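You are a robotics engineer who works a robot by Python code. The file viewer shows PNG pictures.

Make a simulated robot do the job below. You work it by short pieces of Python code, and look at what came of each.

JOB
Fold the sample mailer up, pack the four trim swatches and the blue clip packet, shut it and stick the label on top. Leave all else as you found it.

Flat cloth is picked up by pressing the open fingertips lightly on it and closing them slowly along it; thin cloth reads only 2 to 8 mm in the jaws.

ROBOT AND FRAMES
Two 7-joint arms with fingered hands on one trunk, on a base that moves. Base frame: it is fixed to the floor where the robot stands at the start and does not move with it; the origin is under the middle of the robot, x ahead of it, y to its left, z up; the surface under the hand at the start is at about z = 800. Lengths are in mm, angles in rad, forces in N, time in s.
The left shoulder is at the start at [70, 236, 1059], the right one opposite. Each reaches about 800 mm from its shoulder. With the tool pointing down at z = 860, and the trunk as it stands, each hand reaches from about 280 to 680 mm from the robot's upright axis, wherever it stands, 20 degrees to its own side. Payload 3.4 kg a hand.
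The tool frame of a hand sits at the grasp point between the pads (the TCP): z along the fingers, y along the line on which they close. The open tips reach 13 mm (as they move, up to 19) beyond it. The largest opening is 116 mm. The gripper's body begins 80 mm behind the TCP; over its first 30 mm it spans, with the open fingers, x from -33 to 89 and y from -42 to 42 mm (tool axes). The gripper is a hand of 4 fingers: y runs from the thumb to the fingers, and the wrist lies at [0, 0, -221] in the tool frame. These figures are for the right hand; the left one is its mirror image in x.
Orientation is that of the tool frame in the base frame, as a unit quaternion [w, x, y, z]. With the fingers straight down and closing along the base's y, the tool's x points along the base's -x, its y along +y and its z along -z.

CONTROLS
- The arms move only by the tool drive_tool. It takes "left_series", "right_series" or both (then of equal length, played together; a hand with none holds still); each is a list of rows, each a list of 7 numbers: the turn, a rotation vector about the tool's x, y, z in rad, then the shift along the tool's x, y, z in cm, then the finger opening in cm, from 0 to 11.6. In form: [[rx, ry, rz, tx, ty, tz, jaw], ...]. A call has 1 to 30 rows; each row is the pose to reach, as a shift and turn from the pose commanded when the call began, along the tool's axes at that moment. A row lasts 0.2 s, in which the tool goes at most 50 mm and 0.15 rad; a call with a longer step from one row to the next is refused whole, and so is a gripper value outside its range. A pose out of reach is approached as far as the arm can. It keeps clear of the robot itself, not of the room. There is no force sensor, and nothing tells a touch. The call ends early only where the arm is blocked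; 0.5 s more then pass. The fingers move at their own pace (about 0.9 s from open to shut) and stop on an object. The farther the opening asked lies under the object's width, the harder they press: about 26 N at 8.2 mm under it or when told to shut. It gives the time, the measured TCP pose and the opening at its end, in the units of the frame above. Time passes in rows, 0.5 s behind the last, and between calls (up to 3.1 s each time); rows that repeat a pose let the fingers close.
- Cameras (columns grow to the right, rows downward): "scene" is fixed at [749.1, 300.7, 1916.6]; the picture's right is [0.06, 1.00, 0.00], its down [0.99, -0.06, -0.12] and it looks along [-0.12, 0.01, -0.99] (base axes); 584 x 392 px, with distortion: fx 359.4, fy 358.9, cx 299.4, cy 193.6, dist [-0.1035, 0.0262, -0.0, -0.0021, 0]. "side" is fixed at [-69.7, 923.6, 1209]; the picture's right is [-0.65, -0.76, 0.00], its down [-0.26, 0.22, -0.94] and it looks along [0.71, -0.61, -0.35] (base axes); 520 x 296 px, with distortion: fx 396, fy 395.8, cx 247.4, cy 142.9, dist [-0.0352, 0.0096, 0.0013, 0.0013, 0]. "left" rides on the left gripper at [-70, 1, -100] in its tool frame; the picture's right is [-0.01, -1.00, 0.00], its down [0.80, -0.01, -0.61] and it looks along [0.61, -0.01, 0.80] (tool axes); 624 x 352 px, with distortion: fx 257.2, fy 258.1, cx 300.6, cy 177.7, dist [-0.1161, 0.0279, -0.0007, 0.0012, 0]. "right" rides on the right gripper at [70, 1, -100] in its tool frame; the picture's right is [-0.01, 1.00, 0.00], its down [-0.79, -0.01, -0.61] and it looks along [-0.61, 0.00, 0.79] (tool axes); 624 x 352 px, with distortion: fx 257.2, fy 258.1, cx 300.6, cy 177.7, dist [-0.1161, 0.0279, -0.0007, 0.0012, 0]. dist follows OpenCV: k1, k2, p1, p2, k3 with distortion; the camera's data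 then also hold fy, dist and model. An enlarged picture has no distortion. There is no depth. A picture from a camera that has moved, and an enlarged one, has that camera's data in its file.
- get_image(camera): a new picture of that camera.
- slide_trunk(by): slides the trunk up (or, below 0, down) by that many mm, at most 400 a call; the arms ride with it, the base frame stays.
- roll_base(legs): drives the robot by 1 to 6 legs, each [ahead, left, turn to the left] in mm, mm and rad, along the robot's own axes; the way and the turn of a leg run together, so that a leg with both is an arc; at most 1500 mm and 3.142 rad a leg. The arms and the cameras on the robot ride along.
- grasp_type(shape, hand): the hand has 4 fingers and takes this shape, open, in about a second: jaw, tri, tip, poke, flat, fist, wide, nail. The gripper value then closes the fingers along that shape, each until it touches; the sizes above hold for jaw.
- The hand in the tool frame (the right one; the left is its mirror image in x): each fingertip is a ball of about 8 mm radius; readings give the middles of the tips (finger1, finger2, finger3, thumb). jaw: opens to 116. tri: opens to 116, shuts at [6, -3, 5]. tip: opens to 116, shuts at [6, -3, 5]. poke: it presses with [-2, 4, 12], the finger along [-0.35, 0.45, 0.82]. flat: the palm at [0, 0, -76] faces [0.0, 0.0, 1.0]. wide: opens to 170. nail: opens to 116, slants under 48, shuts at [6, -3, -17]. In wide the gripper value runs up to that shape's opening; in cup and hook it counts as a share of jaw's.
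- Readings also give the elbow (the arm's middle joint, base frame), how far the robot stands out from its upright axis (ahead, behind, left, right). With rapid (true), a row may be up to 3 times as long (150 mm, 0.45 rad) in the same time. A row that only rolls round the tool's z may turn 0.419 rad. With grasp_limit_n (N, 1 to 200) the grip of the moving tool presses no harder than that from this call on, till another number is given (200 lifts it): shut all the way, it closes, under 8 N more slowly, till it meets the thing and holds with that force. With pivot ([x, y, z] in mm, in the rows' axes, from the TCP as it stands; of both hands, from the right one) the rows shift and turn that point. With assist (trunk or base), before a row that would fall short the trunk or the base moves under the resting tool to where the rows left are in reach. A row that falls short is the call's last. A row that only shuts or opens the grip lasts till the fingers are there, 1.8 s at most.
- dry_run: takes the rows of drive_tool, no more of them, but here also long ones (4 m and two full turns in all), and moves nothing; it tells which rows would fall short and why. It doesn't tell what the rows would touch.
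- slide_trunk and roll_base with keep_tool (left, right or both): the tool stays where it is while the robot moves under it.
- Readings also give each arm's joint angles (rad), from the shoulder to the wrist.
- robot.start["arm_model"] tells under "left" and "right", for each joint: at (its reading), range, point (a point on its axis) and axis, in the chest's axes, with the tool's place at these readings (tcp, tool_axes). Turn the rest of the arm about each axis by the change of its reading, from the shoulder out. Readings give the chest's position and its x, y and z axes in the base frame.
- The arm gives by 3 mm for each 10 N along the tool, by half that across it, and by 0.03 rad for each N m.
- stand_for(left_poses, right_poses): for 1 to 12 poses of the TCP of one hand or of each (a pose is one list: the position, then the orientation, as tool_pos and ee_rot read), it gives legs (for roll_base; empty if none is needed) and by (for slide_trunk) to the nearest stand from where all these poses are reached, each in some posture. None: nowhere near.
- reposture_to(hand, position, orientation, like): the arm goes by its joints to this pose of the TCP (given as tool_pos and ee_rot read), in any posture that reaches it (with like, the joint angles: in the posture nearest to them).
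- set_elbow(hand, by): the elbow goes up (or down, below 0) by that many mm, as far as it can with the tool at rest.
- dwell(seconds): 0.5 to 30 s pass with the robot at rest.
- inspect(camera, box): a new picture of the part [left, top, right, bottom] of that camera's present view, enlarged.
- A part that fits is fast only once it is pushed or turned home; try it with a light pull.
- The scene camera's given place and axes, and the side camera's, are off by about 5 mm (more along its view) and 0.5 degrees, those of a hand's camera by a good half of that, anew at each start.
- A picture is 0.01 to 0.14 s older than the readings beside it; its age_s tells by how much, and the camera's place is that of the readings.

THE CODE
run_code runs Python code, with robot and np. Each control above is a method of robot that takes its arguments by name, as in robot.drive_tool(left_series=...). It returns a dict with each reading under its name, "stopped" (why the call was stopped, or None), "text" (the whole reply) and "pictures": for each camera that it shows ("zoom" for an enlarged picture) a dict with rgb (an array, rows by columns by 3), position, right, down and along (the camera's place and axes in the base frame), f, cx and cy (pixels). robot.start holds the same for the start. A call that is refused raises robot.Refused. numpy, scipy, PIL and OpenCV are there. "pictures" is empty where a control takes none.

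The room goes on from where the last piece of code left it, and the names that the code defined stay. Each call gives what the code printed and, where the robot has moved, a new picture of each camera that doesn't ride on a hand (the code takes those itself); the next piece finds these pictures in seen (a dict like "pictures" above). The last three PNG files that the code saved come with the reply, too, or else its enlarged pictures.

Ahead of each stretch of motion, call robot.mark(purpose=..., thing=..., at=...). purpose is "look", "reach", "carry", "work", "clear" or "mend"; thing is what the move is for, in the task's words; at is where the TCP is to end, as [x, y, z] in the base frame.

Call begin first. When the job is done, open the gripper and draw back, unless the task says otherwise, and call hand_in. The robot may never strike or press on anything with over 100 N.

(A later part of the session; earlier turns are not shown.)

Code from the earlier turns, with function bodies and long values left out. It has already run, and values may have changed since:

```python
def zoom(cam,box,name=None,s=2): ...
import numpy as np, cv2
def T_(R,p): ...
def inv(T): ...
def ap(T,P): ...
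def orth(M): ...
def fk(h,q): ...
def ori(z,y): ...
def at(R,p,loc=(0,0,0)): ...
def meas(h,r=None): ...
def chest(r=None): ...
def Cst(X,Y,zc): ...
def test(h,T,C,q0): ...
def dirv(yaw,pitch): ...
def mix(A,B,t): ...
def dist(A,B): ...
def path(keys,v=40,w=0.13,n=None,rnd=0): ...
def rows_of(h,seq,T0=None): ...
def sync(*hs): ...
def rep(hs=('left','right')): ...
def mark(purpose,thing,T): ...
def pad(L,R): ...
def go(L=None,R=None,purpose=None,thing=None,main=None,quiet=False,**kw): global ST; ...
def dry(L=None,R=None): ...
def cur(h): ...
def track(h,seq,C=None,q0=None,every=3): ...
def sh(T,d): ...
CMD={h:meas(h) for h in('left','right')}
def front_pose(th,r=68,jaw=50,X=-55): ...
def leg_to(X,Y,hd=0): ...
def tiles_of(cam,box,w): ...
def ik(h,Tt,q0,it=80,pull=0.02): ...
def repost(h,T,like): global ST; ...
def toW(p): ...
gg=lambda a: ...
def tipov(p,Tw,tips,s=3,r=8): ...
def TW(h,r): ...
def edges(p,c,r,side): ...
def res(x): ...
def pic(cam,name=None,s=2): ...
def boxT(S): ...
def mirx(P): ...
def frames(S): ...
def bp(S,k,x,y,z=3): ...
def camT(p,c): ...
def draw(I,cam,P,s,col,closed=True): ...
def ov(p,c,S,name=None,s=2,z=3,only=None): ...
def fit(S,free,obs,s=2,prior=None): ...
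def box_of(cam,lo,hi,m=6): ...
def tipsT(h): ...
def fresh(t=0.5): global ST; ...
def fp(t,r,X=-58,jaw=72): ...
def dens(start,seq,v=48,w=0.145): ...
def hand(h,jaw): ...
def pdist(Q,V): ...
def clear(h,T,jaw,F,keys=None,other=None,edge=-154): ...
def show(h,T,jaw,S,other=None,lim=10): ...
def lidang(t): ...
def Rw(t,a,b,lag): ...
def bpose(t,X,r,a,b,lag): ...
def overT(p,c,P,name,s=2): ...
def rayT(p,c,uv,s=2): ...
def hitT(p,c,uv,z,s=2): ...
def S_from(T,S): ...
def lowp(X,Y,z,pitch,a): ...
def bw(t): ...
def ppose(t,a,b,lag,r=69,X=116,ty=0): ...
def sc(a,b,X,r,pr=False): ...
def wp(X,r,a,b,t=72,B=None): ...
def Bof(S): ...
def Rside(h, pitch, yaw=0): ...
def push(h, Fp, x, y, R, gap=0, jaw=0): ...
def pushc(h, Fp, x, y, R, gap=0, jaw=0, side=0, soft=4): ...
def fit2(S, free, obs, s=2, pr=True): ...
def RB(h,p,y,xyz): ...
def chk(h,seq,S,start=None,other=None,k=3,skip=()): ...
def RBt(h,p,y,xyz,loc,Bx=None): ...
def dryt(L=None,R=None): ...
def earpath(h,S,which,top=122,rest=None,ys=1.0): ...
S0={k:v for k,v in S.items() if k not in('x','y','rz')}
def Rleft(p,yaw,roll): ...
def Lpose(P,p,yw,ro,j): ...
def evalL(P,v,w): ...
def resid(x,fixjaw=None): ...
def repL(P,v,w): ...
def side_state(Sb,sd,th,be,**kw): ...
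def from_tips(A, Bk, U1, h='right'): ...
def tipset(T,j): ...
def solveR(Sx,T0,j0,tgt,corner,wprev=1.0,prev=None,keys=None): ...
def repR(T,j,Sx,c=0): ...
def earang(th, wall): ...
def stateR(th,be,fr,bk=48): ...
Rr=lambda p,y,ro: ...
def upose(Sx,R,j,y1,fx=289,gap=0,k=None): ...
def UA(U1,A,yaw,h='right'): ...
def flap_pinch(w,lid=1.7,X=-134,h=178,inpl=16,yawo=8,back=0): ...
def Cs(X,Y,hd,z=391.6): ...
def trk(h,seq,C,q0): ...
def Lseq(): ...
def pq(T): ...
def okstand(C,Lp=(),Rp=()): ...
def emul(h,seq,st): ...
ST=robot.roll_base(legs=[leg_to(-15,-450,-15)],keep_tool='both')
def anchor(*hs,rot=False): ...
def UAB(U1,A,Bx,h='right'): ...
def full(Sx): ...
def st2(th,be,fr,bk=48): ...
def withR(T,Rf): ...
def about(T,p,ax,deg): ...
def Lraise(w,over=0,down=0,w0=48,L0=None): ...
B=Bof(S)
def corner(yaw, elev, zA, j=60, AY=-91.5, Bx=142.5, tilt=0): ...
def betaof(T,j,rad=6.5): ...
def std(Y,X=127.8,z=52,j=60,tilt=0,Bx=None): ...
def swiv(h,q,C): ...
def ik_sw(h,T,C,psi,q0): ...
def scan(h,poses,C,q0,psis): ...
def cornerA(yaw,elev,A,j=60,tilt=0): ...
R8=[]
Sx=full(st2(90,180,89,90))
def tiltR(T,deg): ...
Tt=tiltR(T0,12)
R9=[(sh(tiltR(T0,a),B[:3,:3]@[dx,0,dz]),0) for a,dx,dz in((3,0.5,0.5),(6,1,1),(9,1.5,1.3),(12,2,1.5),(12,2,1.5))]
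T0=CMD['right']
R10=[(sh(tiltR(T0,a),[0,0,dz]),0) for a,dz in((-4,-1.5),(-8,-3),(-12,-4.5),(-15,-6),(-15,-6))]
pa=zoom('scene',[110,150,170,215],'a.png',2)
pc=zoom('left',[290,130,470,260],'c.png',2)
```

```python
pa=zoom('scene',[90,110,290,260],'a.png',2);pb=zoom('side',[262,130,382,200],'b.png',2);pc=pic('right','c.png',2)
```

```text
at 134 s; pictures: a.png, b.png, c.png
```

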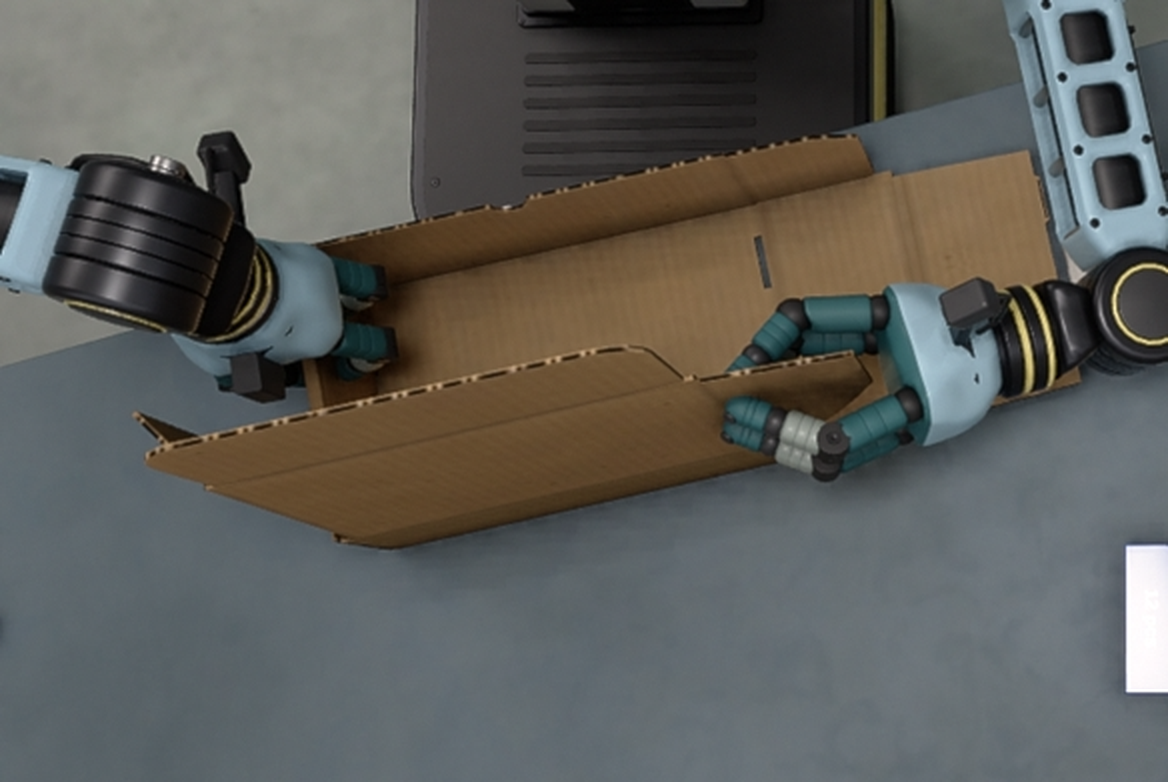

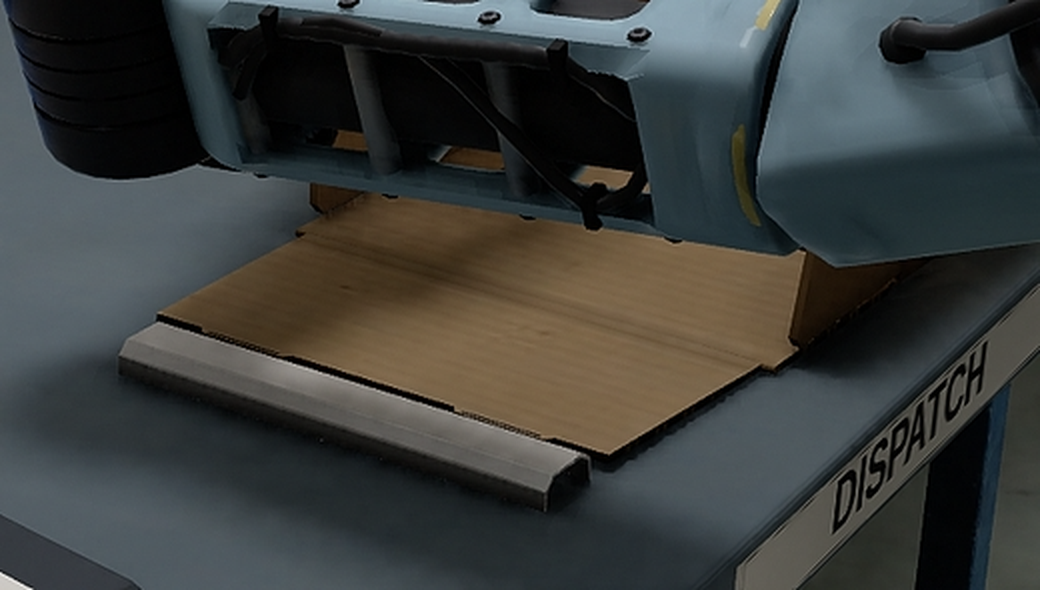

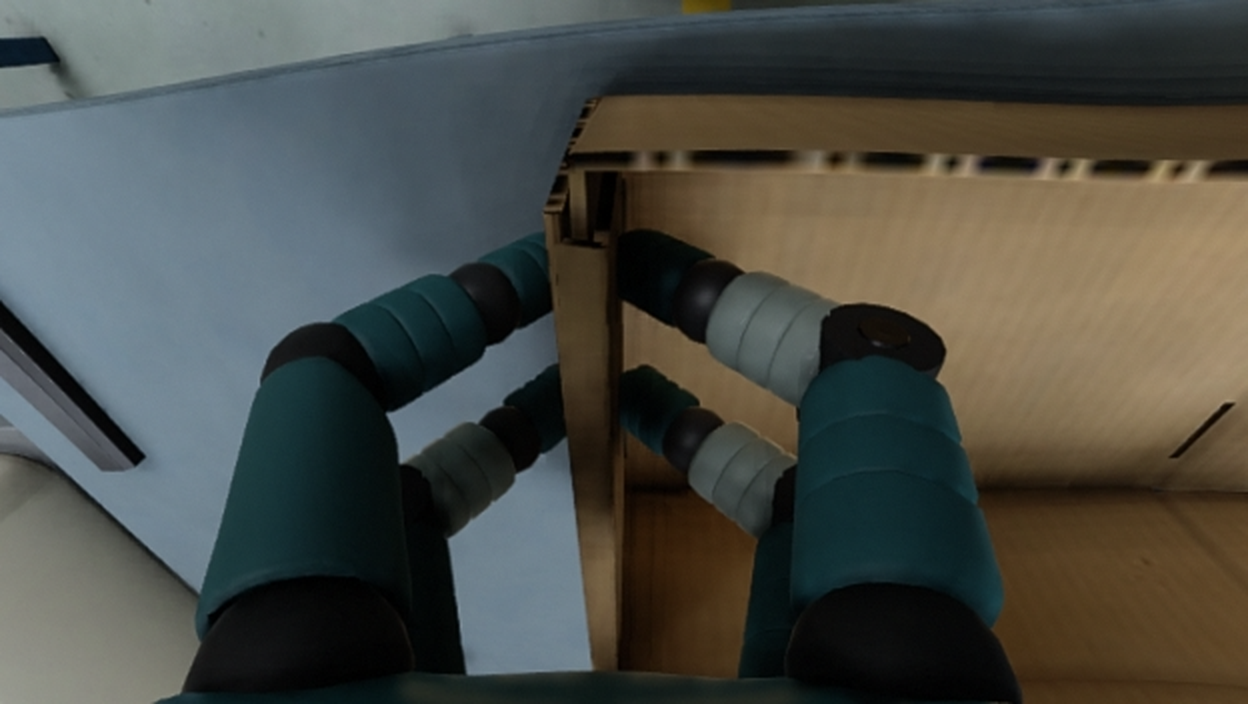

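```python
obs=[(pa,'scene','base',-124.2,-60,3,(758,236)),(pa,'scene','base',-124.2,-26,3,(768,287)),(pa,'scene','iL',-301.5,-76,3,(1029,151)),(pa,'scene','oL',-214,-83,3,(892,171)),(pa,'scene','efL',-204.5,-147,3,(857,137)),
(pa,'scene','base',131.5,83,1.5,(395,547)),(pc,'right','base',-124.2,26,3,(1231,403)),(pc,'right','base',-124.2,60,3,(1172,457)),(pc,'right','front',128,-165,1.5,(570,160)),(pb,'side','iL',-301.5,76,3,(157,314)),(pb,'side','iL',-301.5,-76,3,(609,456))]
S=dict(Sx,efR=90,ebR=90)
S=fit2(S,['x','y','rz','front'],obs);B=Bof(S)
St=dict(S,x=25,y=-77,rz=6);Bt=Bof(St);G=Bt@inv(B)
print(ap(Bt,np.array([[-301.5,-76,0],[-131.5,-81.5,0],[131.5,-81.5,0]])).round(0))
def Gt(t): return Bof(dict(x=S['x']+t*(St['x']-S['x']),y=S['y']+t*(St['y']-S['y']),rz=S['rz']+t*(St['rz']-S['rz'])))@inv(B)
ts=[0,.06,.2,.4,.6,.8,.94,1]
LM=[(sh(Gt(t)@CMD['left'],[0,0,2.5 if t<1 else 1]),0) for t in ts]
RM=[(sh(Gt(t)@tiltR(CMD['right'],3*min(1,t*3)),[0,0,2.5 if t<1 else 1]),0) for t in ts]
print(dryt(L=LM,R=RM))
```

```text
{'x': -38.3, 'y': -49.8, 'rz': -3.5, 'front': 84.5} err [0.7 0.9 0.6 1.3 1.7 1.4 1.4 1.3 1.6 1.4 1.7]
[[-267. -184.    0.]
 [ -97. -172.    0.]
 [ 164. -144.    0.]]
every row is in reach
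at 134 s; pictures: scene, side
```

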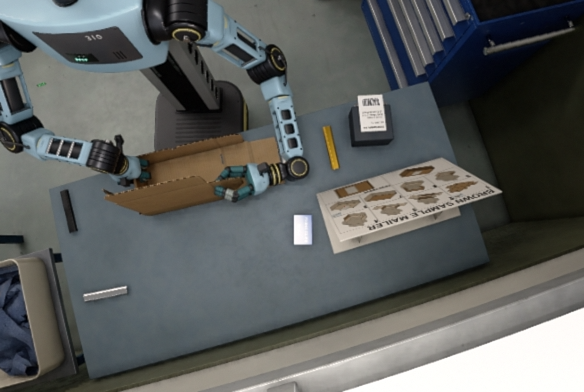

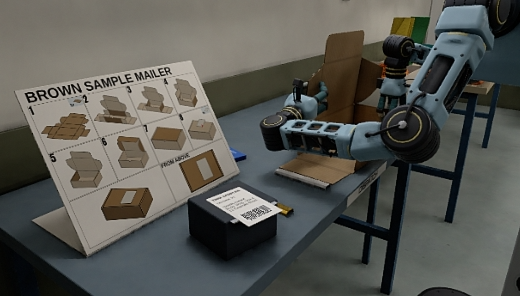

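```python
SB=dict(S0,front=84.5,back=85,oR=90,sR=90,iR=90,efR=90,ebR=90,dR=51)
def hookpose(el,Xl=-8,zl=11,j=116,Y=0): return at(Rside('right',90-el),[Xl,Y,zl],[0,-j/2-8,5]),j
def stroke(which,ph,s0,gap=0,pit=20,j=70,SB=SB,zc=44,yaw=0):
    sy=1 if which=='b' else -1;F=frames(dict(SB,**{'e'+which+'L':ph}))['e'+which+'L'];R=Rleft(pit,yaw,0)
    tp=np.array([[-19,sy*(j/2+8),5],[19,sy*(j/2+8),5]]);u=tp@R.T@F[:3,:3];k=int(np.argmax(u[:,2]))
    hy=zc-3+(tp[0]@R.T)[2]
    off=np.array([-(127.5+s0),sy*(81.5+hy),-6.5-gap])-np.array([u[0,0],u[0,1],u[k,2]])
    return T_(R,ap(F,off)),j
SK=[(0,56,8),(3,55,0),(20,56,0),(40,56,0),(60,54,0),(80,51,0),(100,48,0),(120,47,0)]
SKf=[(0,57,8),(3,57,0),(20,61,0),(38,62,0),(58,56,0),(78,50,0),(98,47,0),(117,47,0)]
def rp(h,T,j,Sx,other=None,lim=9):
    d,nm=clear(h,T,j,frames(Sx),edge=-1e3,other=other)
    print(T[:3,3].round(0),{k:(round(float(a.min())),str(nm[np.argmin(a)]) if len(a)==len(nm) else '') for k,a in d.items() if a.min()<lim})
HR=hookpose(38);rp('right',*HR,dict(SB,efL=120,ebL=120));HH=hookpose(21);rp('right',*HH,dict(SB,efL=117,ebL=117));print(tipset(*HR).round(0),tipset(*HH).round(0))
for ph,s0,gp in SK: print('b',ph,end=' ');rp('left',*stroke('b',ph,s0,gp),dict(SB,ebL=ph),other=('right',)+HR)
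for ph,s0,gp in SKf: print('f',ph,end=' ');rp('left',*stroke('f',ph,s0,gp),dict(SB,efL=ph,ebL=max(58,ph)),other=('right',)+(HR if ph<110 else HH))
```

```text
[-57.   0.  56.] {'base': (0, 'c-0'), 'table': (3, 'c-0')}
[-68.   0.  39.] {'base': (0, 'c-0'), 'efL': (9, 'c+3'), 'ebL': (8, 'b+3'), 'table': (3, 'c-0')}
[[-112.  -19.   92.]
 [-112.   19.   92.]
 [  -8.  -19.   11.]
 [  -8.   19.   11.]] [[-131.  -19.   58.]
 [-131.   19.   58.]
 [  -8.  -19.   11.]
 [  -8.   19.   11.]]
b 0 [-195.   59.   41.] {'ebL': (6, 'c+0')}
b 3 [-194.   49.   42.] {'ebL': (-2, 'c+0')}
b 20 [-194.   32.   43.] {'ebL': (-1, 'c+0')}
b 40 [-187.   14.   45.] {'ebL': (-1, 'c+0')}
b 60 [-173.    1.   46.] {'ebL': (-2, 'c+0')}
b 80 [-155.   -5.   47.] {'ebL': (-2, 'c+0')}
b 100 [-138.   -5.   47.] {'ebL': (-2, 'c+0')}
b 120 [-122.   -1.   46.] {'ebL': (-2, 'c+0')}
f 0 [-196.  -60.   41.] {'efL': (7, 'c-0')}
f 3 [-196.  -49.   42.] {'efL': (-2, 'c-0')}
f 20 [-199.  -31.   44.] {'efL': (-1, 'c-0')}
f 38 [-192.  -12.   45.] {'efL': (-1, 'c-0'), 'ebL': (7, 'c+0')}
f 58 [-175.   -1.   46.] {'efL': (-2, 'c-0'), 'ebL': (-2, 'c+0')}
f 78 [-157.    3.   47.] {'efL': (-1, 'c-0'), 'ebL': (0, 'c+0')}
f 98 [-140.    3.   47.] {'efL': (-2, 'c-0'), 'ebL': (-3, 'c+0')}
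f 117 [-124.    1.   47.] {'efL': (-2, 'c-0'), 'ebL': (-3, 'c+0'), 'other': (8, 'c-1')}
at 134 s; pictures: none, as the robot has not moved
```

```python
def stroke_(*a,**k): return stroke(*a,zc=41,**k)
RS=LM[-1][0];Rs_=RM[-1][0]
def Rp(p,xyz,yaw=0): return at(Rside('right',p,yaw),xyz,[0,0,5])
Rk=[(Rs_,0),(Bt@Rp(90,[124,-31,56]),44),(Bt@Rp(88,[108,-31,104]),70),(Bt@Rp(78,[40,-22,122]),100),(Bt@Rp(58,[-45,-4,82]),116),(Bt@sh(HR[0],[0,0,6]),116),(Bt@sh(HR[0],[0,0,-6.5]),116)]
R11=[Rk[1]]+path(Rk[1:6],v=34,w=0.12,rnd=1)+[Rk[6]]
b0=stroke_('b',*SK[0])
Lk=[(RS,0),(sh(RS,Bt[:3,:3]@[-8,4,0]),50),(Bt@T_(Rleft(4,4,0),[-180,80,128]),70),(Bt@b0[0],70)]
L11=[Lk[1]]+path(Lk[1:],v=26,w=0.1,rnd=1)
Sq=dict(SB,x=St['x'],y=St['y'],rz=St['rz'])
chk('right',R11,Sq,start=Rk[0]);chk('left',L11,dict(Sq,back=88),start=Lk[0])
# later left poses
def RL(p,y=0): return Rside('left',p,y)
late=[(Bt@T_(RL(12,8),[-326,-84,-13]),0),(Bt@T_(RL(11,8),[-273,-57,72]),0),(Bt@T_(RL(20,0),[-200,-20,130]),0),(Bt@T_(RL(25,0),[-140,-20,105]),60),(Bt@T_(RL(45,0),[-120,-20,95]),60),(Bt@T_(RL(70,0),[-108,-20,78]),60),(Bt@T_(RL(90,0),[-105,-20,62]),60),(Bt@T_(RL(90,0),[-128,-20,50]),0)]
Lch=[LM[-1],Lk[2],Lk[3]]+[(Bt@stroke_('b',*SK[i])[0],70) for i in(3,7)]+[(Bt@T_(Rleft(20,0,0),[-232,-40,44]),70)]+[(Bt@stroke_('f',*SKf[i])[0],70) for i in(0,3,7)]+[(Bt@T_(Rleft(20,0,0),[-250,-10,60]),70)]+late
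Rch=[RM[-1]]+Rk[2:]+[(Bt@HH[0],116)]*5+[(Bt@Rp(70,[10,-10,110]),70)]+[(Bt@Rp(90,[68,-10,11]),50)]
print(dryt(L=Lch,R=Rch))
```

```text
right {'base': (-6.5, 'c-0', 9), 'table': (-3.5, 'c-0', 9), 'oR': (0.4, 'c-0', 0), 'iR': (3.3, 'b+0', 0), 'efR': (4.4, 'c-0', 0), 'sR': (6.4, 'c-0', 2)}
left {'dL': (-2.8, 'c+0', 0), 'lid': (2.7, 'b+0', 0), 'oL': (7.3, 'b-0', 8), 'ebL': (9.3, 'c+0', 8), 'table': (10.3, 'b+0', 8), 'sL': (12.0, 'b-1', 8), 'iL': (14.4, 'b-2', 8)}
every row is in reach
at 134 s; pictures: scene, side
```

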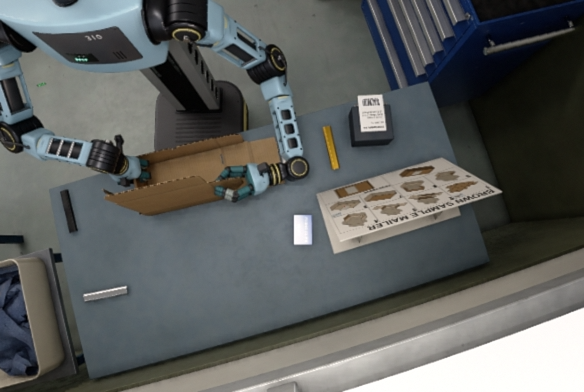

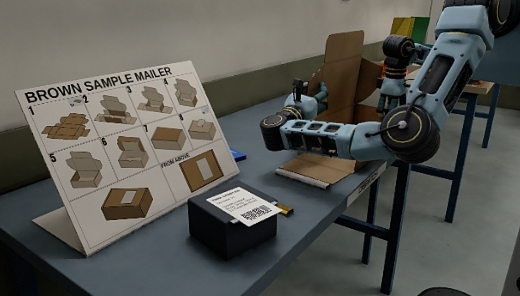

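```python
go(L=LM,R=RM+[(RM[-1][0],0),(Rk[1][0],44)],purpose='carry',thing='sample mailer',main='right')
Sq=dict(SB,x=St['x'],y=St['y'],rz=St['rz'],back=90)
pa=zoom('scene',[70,110,270,260]);ov(pa,'scene',Sq,'a.png',2)
pd=zoom('right',[240,20,420,260],'b.png',2)
pc=pic('right');ov(pc,'right',Sq,'c.png',2,z=0)
```

```text
t 137.6 rows 10
left at [-110.   -15.5  171.2] off [ 0.  -0.9 -0.7] 0.006 gap 0.0 q [-0.39  0.45  0.21  1.83  2.4  -1.24 -0.3 ] tips [[-20, 7, 4], [19, 7, 4], [19, -7, 4], [-19, -6, 5]]
right at [151.9 -94.8  60.4] off [ 0.3  0.  -0.6] 0.006 gap 44.6 q [ 0.81  0.49 -1.12  1.95 -2.18  1.82  2.43] tips [[19, 30, 5], [-18, 28, 3], [-19, -30, 6], [18, -30, 4]]
at 138 s; pictures: scene, side, a.png, b.png, c.png
```

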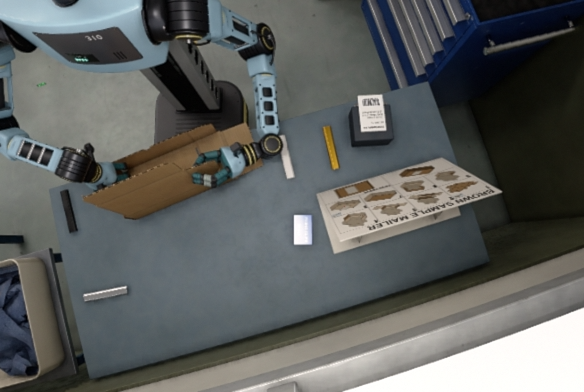

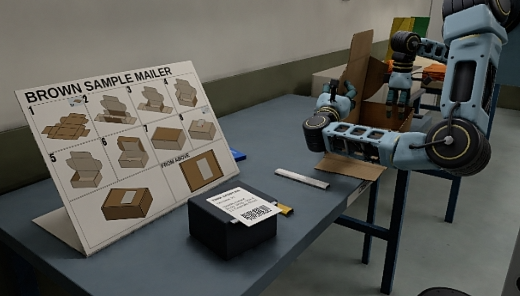

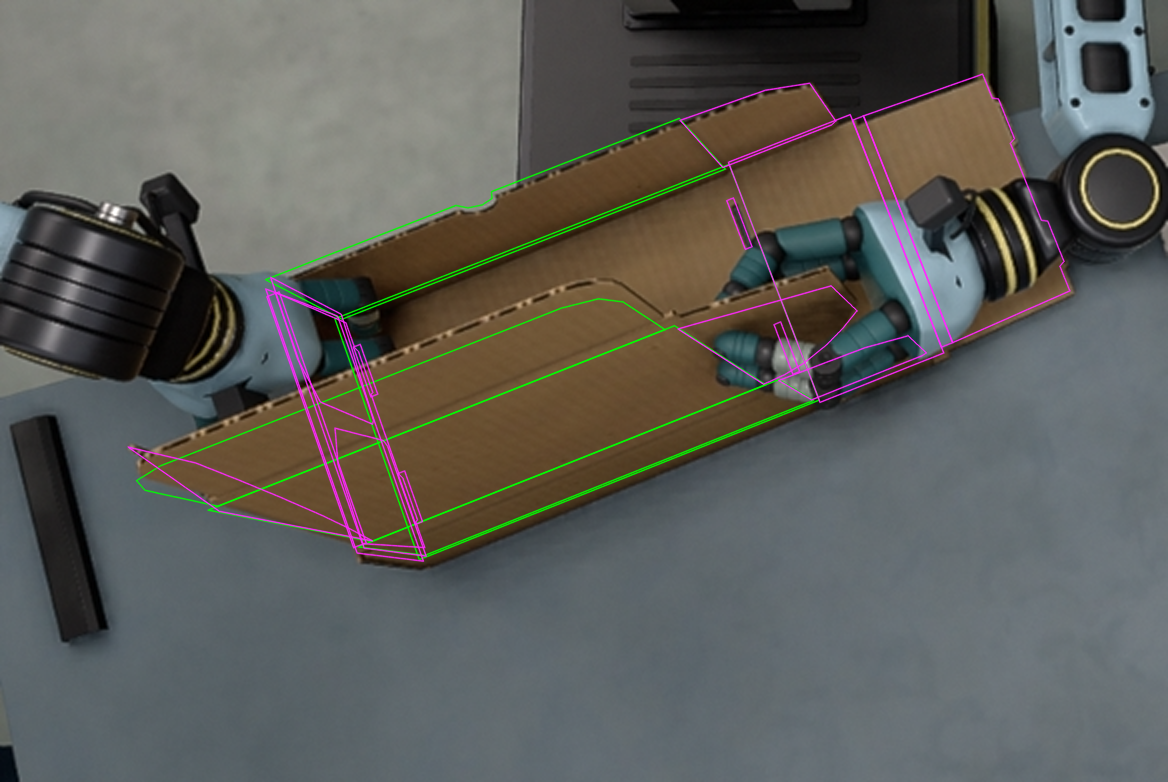

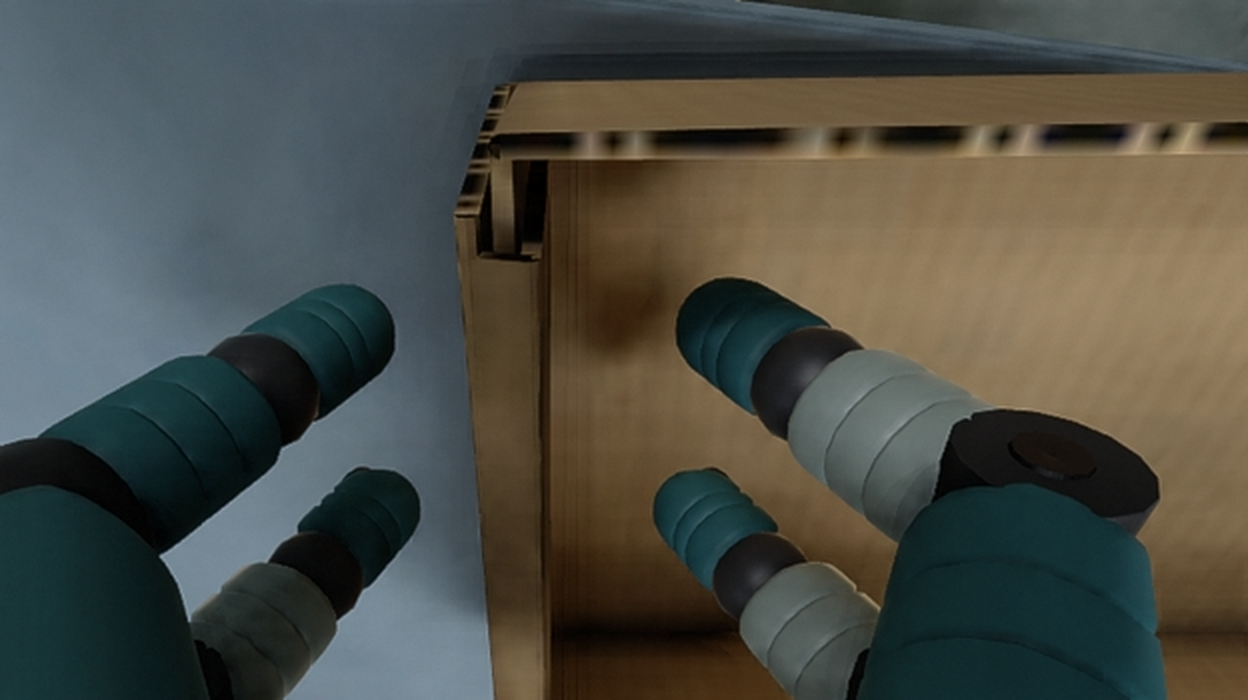

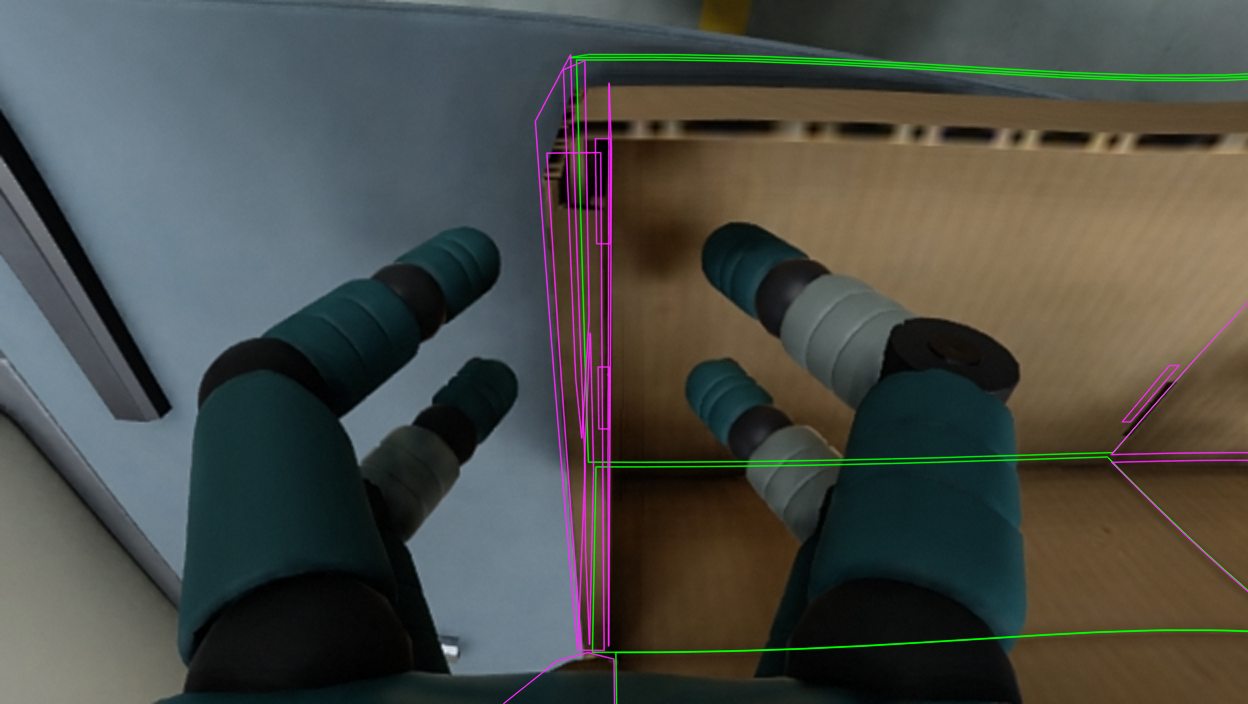

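```python
obs=[(pa,'scene','base',-124.2,-60,3,(731,201)),(pa,'scene','iL',-301.5,-76,3,(983,77)),(pa,'scene','iL',-301.5,76,3,(1073,295)),(pa,'scene','efL',-204.5,-147,3,(810,86)),
(pa,'scene','base',131.5,83,1.5,(423,568)),(pc,'right','base',-124.2,26,3,(1171,382)),(pc,'right','base',-124.2,60,3,(1124,436)),(pc,'right','front',128,-165,1.5,(566,129)),(pc,'right','front',128,-81.5,0,(588,87))]
S=fit2(Sq,['x','y','rz','front'],obs);B=Bof(S)
ov(pc,'right',S,'c.png',2,z=0)
print(ap(inv(B),tipsT('right')).round(1))
```

```text
{'x': 24.2, 'y': -71.4, 'rz': 6.5, 'front': 84.3} err [2.8 0.7 0.7 1.5 2.5 2.2 1.9 1.1 1.7]
[[ 94.6 -57.   55.6]
 [ 96.1 -19.2  57. ]
 [154.5 -19.1  55. ]
 [154.2 -56.4  56.4]]
at 138 s; pictures: c.png
```

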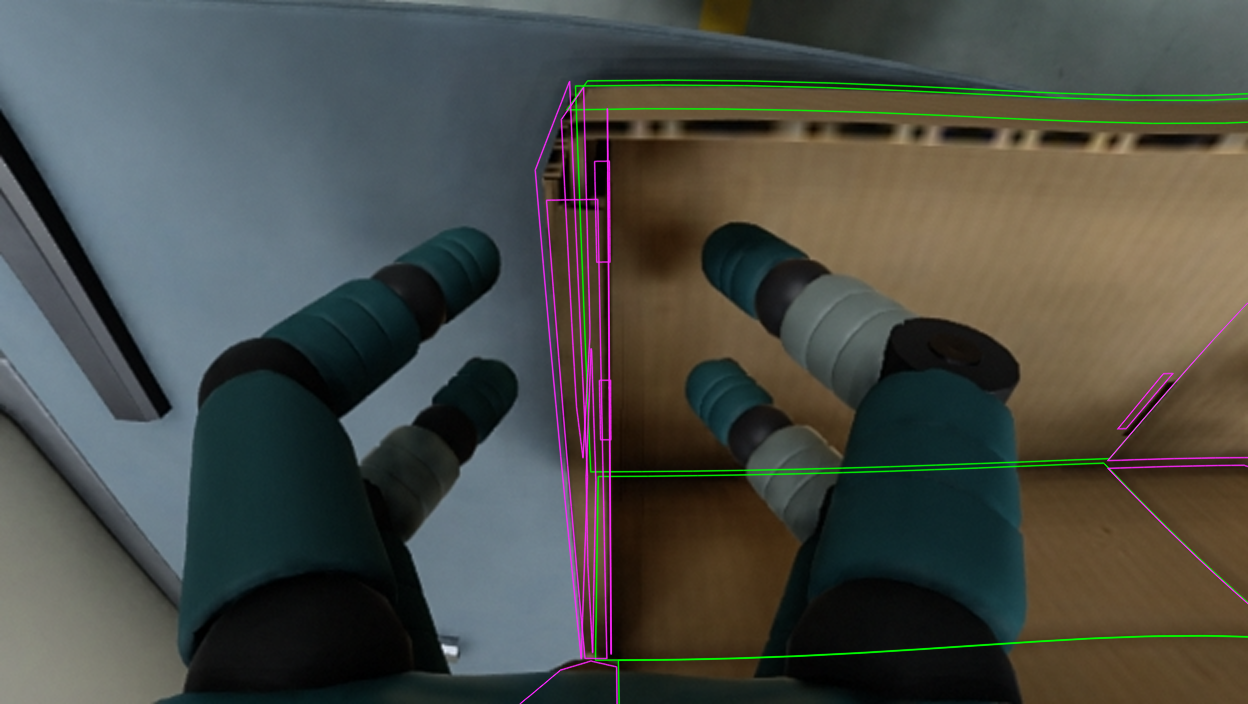

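```python
Sq=dict(SB,x=S['x'],y=S['y'],rz=S['rz'])
Rk=[cur('right'),(B@Rp(88,[110,-33,104]),70),(B@Rp(78,[42,-22,124]),100),(B@Rp(58,[-45,-4,82]),116),(B@sh(HR[0],[0,0,7]),116)]
R11=path(Rk,v=32,w=0.12,rnd=1)+[(B@sh(HR[0],[0,0,-1]),116),(B@sh(HR[0],[0,0,-6]),116)]
RS=CMD['left']
Lk=[(sh(RS,B[:3,:3]@[-8,4,0]),50),(B@T_(Rleft(4,4,0),[-180,78,128]),70),(B@b0[0],70)]
L11=[Lk[0]]+path(Lk,v=22,w=0.1,rnd=1)
chk('right',R11,Sq);chk('left',L11,dict(Sq,back=88));print(len(L11),len(R11),dryt(L=L11,R=R11))
go(L=L11,R=R11,purpose='reach',thing='left ears of the sample mailer',main='left')
pa=zoom('scene',[70,100,270,250]);ov(pa,'scene',Sq,'a.png',2)
pd=pic('left');ov(pd,'left',Sq,'b.png',2)
pc=pic('right');ov(pc,'right',Sq,'c.png',2)
```

```text
right {'base': (-6.0, 'c-0', 9), 'table': (-3.0, 'c-0', 9), 'oR': (8.2, 'c-0', 1), 'sR': (8.2, 'c-0', 1), 'efR': (11.8, 'c-0', 1), 'iR': (13.0, 'c-0', 2)}
left {'dL': (-7.3, 'c+0', 0), 'lid': (-2.0, 'b+0', 0), 'oL': (7.3, 'b-0', 8), 'ebL': (9.3, 'c+0', 8), 'table': (10.3, 'b+0', 8), 'sL': (12.0, 'b-1', 8), 'iL': (14.4, 'b-2', 8)}
9 10 every row is in reach
t 140.1 rows 10
left at [-176.9  -36.7   37.6] off [-0.9 -2.  -0.3] 0.009 gap 69.9 q [-0.54  0.77  0.2   1.75  2.1  -1.16 -0.15] tips [[-19, 44, 4], [19, 43, 5], [19, -44, 5], [-19, -43, 5]]
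right at [-31.9 -78.3  53.2] off [ 0.5 -0.4  3.6] 0.013 gap 114.2 q [ 0.73  0.26 -1.13  1.66 -1.91  1.29  2.32] tips [[19, 66, 6], [-19, 66, 4], [-19, -63, 5], [19, -65, 5]]
at 140 s; pictures: scene, side, a.png, b.png, c.png
```

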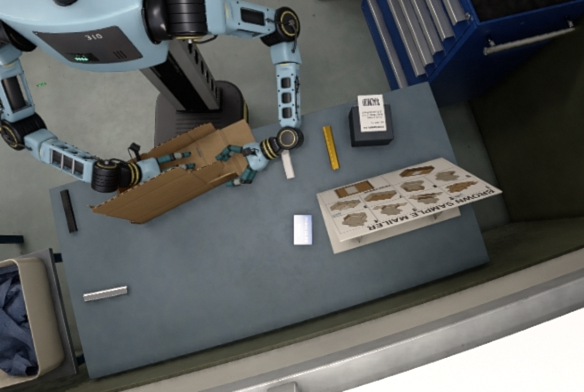

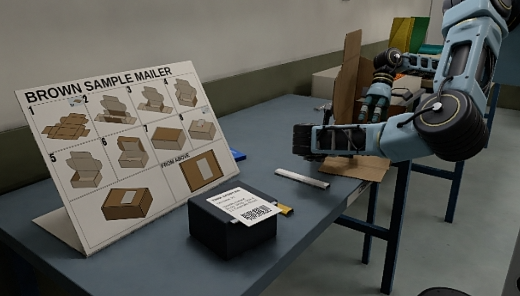

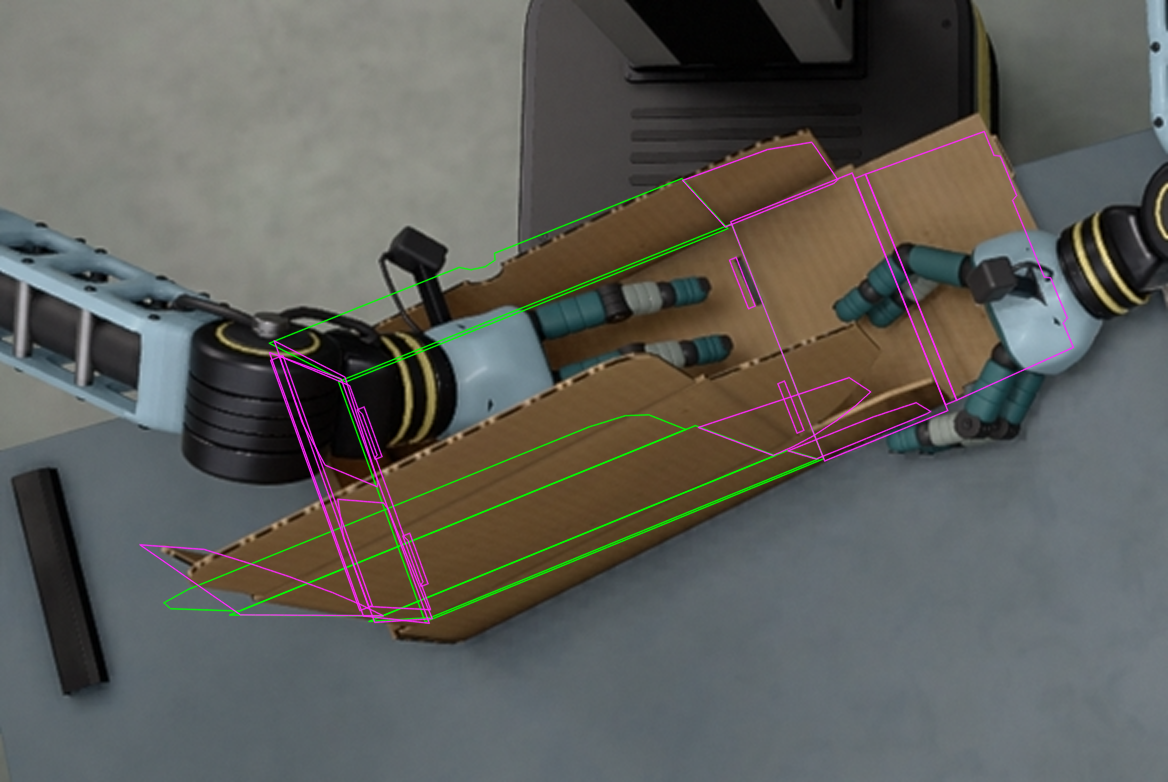

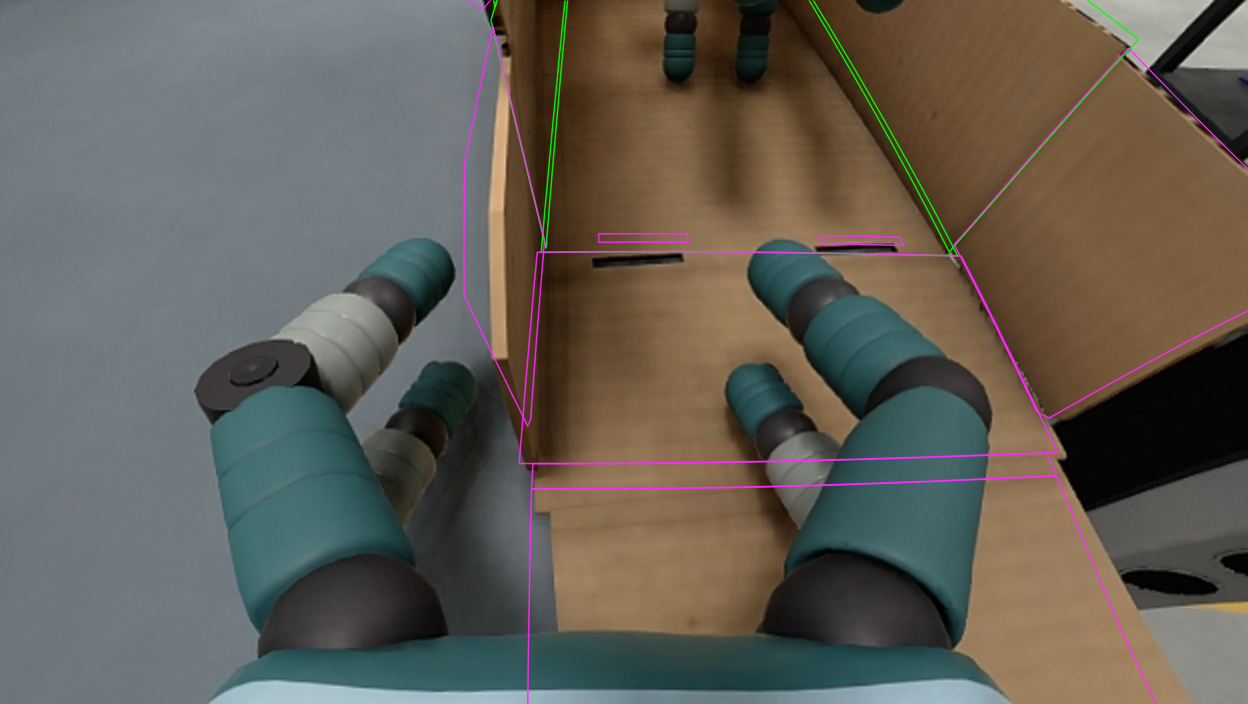

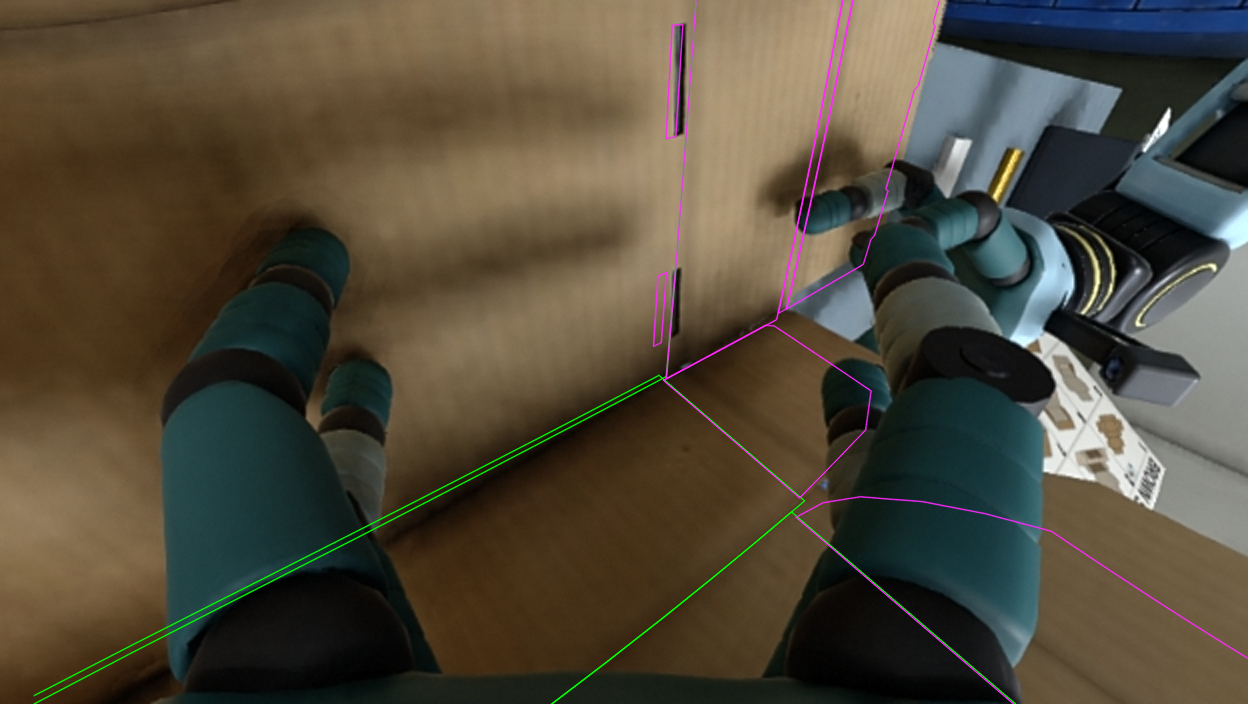

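```python
obs=[(pd,'left','base',-124.2,60,3,(593,262)),(pd,'left','base',-124.2,26,3,(683,258)),(pd,'left','base',-124.2,-60,3,(896,249)),(pd,'left','oL',-214,83,3,(535,513)),(pd,'left','ebL',-204.5,147,1.5,(501,359)),(pd,'left','ebL',-180,159,1.5,(497,210)),(pd,'left','front',-128,-165,3,(1126,50)),
(pc,'right','base',-124.2,-60,3,(681,24)),(pc,'right','base',-124.2,-26,3,(680,135)),(pc,'right','base',-124.2,26,3,(677,269)),(pc,'right','base',-124.2,60,3,(675,336)),
(pa,'scene','iL',-301.5,-76,3,(979,114)),(pa,'scene','efL',-204.5,-147,3,(808,130)),(pa,'scene','base',131.5,83,1.5,(458,642)),(pa,'scene','dL',-193.5,291,3,(848,324)),(pa,'scene','dR',193.5,291,3,(162,549)),(pa,'scene','back',128,164.5,1.5,(397,636))]
S=fit2(dict(Sq,back=90),['x','y','rz','front','back','lid','dR'],obs);B=Bof(S)
ov(pd,'left',S,'b.png',2);ov(pa,'scene',S,'a.png',2)
print(ap(inv(B),tipsT('right')).round(1));print(ap(inv(B),tipsT('left')).round(1));show('right',meas('right'),116,S,lim=25)
print(ap(B,np.array([[-301.5,-76,0],[-131.5,-81.5,0]])).round(0))
```

```text
{'x': 15.6, 'y': -62.2, 'rz': 10.7, 'front': 83.4, 'back': 89.5, 'lid': 4.2, 'dR': 47.2} err [1.3 1.8 1.9 1.4 1.4 1.1 3.1 1.5 1.2 0.5 0.5 0.2 1.7 1.4 2.7 0.7 1.5]
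[[-106.4  -21.6   88.5]
 [-103.3   15.5   89.9]
 [  -1.2    8.2   10.5]
 [  -2.6  -29.7    9.9]]
[[-171.2  103.4   54.6]
 [-183.1  103.8   18.7]
 [-189.8   17.3   17.6]
 [-176.9   17.1   53.8]]
[[-267. -193.    0.]
 [ -98. -167.    0.]]
at 140 s; pictures: b.png, a.png
```

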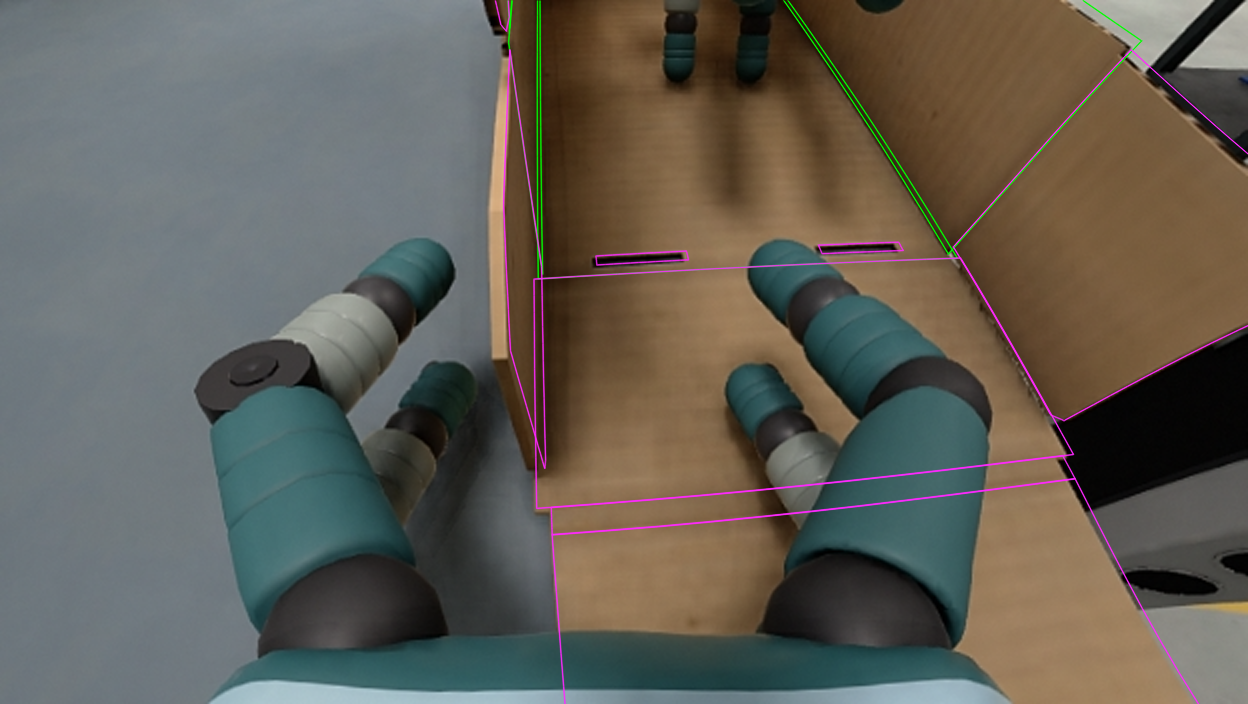

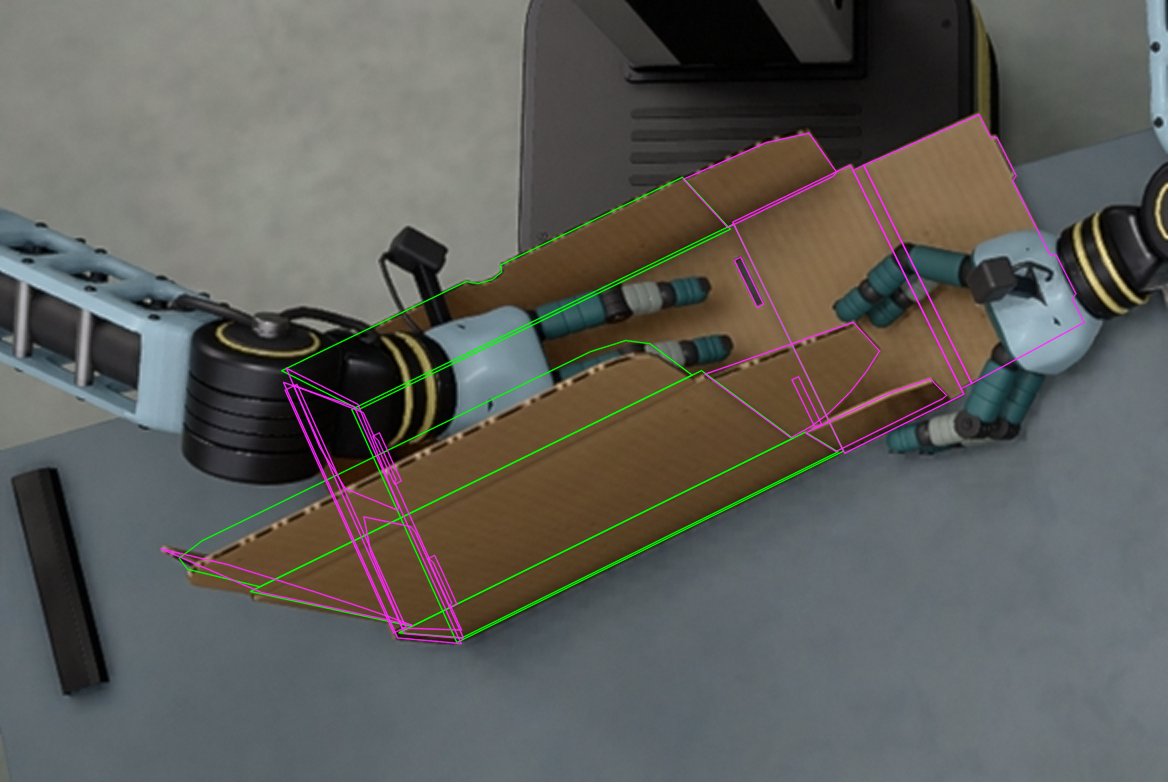

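```python
SB=dict(SB,front=83.4,back=88.5,lid=3.5,dR=48)
def stroke_(w,ph,s0,gp): return stroke(w,ph,s0,gp,zc=41,SB=SB)
def tilt_low(T,deg): return about(T,ap(T,[0,-66,5])+[0,0,3],T[:3,0],deg)
print(ap(inv(B),tipset(tilt_low(CMD['right'],4),116)).round(0).tolist())
HRc=tilt_low(CMD['right'],4) if tipset(tilt_low(CMD['right'],4),116)[0,2]>tipset(CMD['right'],116)[0,2] else tilt_low(CMD['right'],-4)
sgn=1 if tipset(tilt_low(CMD['right'],4),116)[0,2]>tipset(CMD['right'],116)[0,2] else -1
Eb=[(B@stroke_('b',*k)[0],70) for k in SK[1:]];Ef=[(B@stroke_('f',*k)[0],70) for k in SKf]
L12=path([cur('left')]+Eb,v=15,w=0.1)
Rl=Rleft(20,0,0)
via=[(B@T_(Rl,p),70) for p in([-165,-8,45],[-215,-26,44],[-236,-50,43],[-222,-64,42])]
Lt=path([Eb[-1]]+via+[Ef[0]],v=26,w=0.1,rnd=1)
Sq=dict(SB,x=S['x'],y=S['y'],rz=S['rz'])
chk('left',Lt[3:],dict(Sq,ebL=58),start=Lt[2]);print(len(L12),len(Lt))
R12=[(mix(CMD['right'],HRc,.5),116),(HRc,116)]
print(dryt(L=L12+[Eb[-1]]+Lt,R=R12))
go(L=L12+[Eb[-1]]+Lt,R=R12,purpose='work',thing='left back ear of the sample mailer',main='left')
Sq['ebL']=60
pa=zoom('scene',[70,100,270,250]);ov(pa,'scene',Sq,'a.png',2)
pd=pic('left');ov(pd,'left',Sq,'b.png',2)
pc=pic('right');ov(pc,'right',Sq,'c.png',2)
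```

```text
[[-112.0, -21.0, 79.0], [-109.0, 17.0, 79.0], [-2.0, -29.0, 5.0], [0.0, 9.0, 5.0]]
left {'efL': (-2.1, 'c-0', 1), 'oL': (6.7, 'b+0', 3), 'sL': (9.2, 'b+0', 3), 'table': (9.7, 'b+0', 3), 'iL': (10.4, 'b+0', 2), 'ebL': (12.8, 'c+0', 0)}
9 7
every row is in reach
t 144.8 rows 17
left at [-167.2 -157.9   36.1] off [-1.8  0.2 -1.2] 0.006 gap 70.0 q [-0.99  0.42  0.42  2.09  1.94 -1.17 -0.24] tips [[-19, 43, 4], [19, 43, 5], [19, -44, 5], [-19, -43, 5]]
right at [-28.4 -77.1  56.5] off [1.  0.4 3.6] 0.022 gap 115.5 q [ 0.7   0.28 -1.1   1.66 -1.85  1.27  2.26] tips [[19, 66, 6], [-19, 66, 4], [-19, -66, 3], [18, -66, 5]]
at 145 s; pictures: scene, side, a.png, b.png, c.png
```

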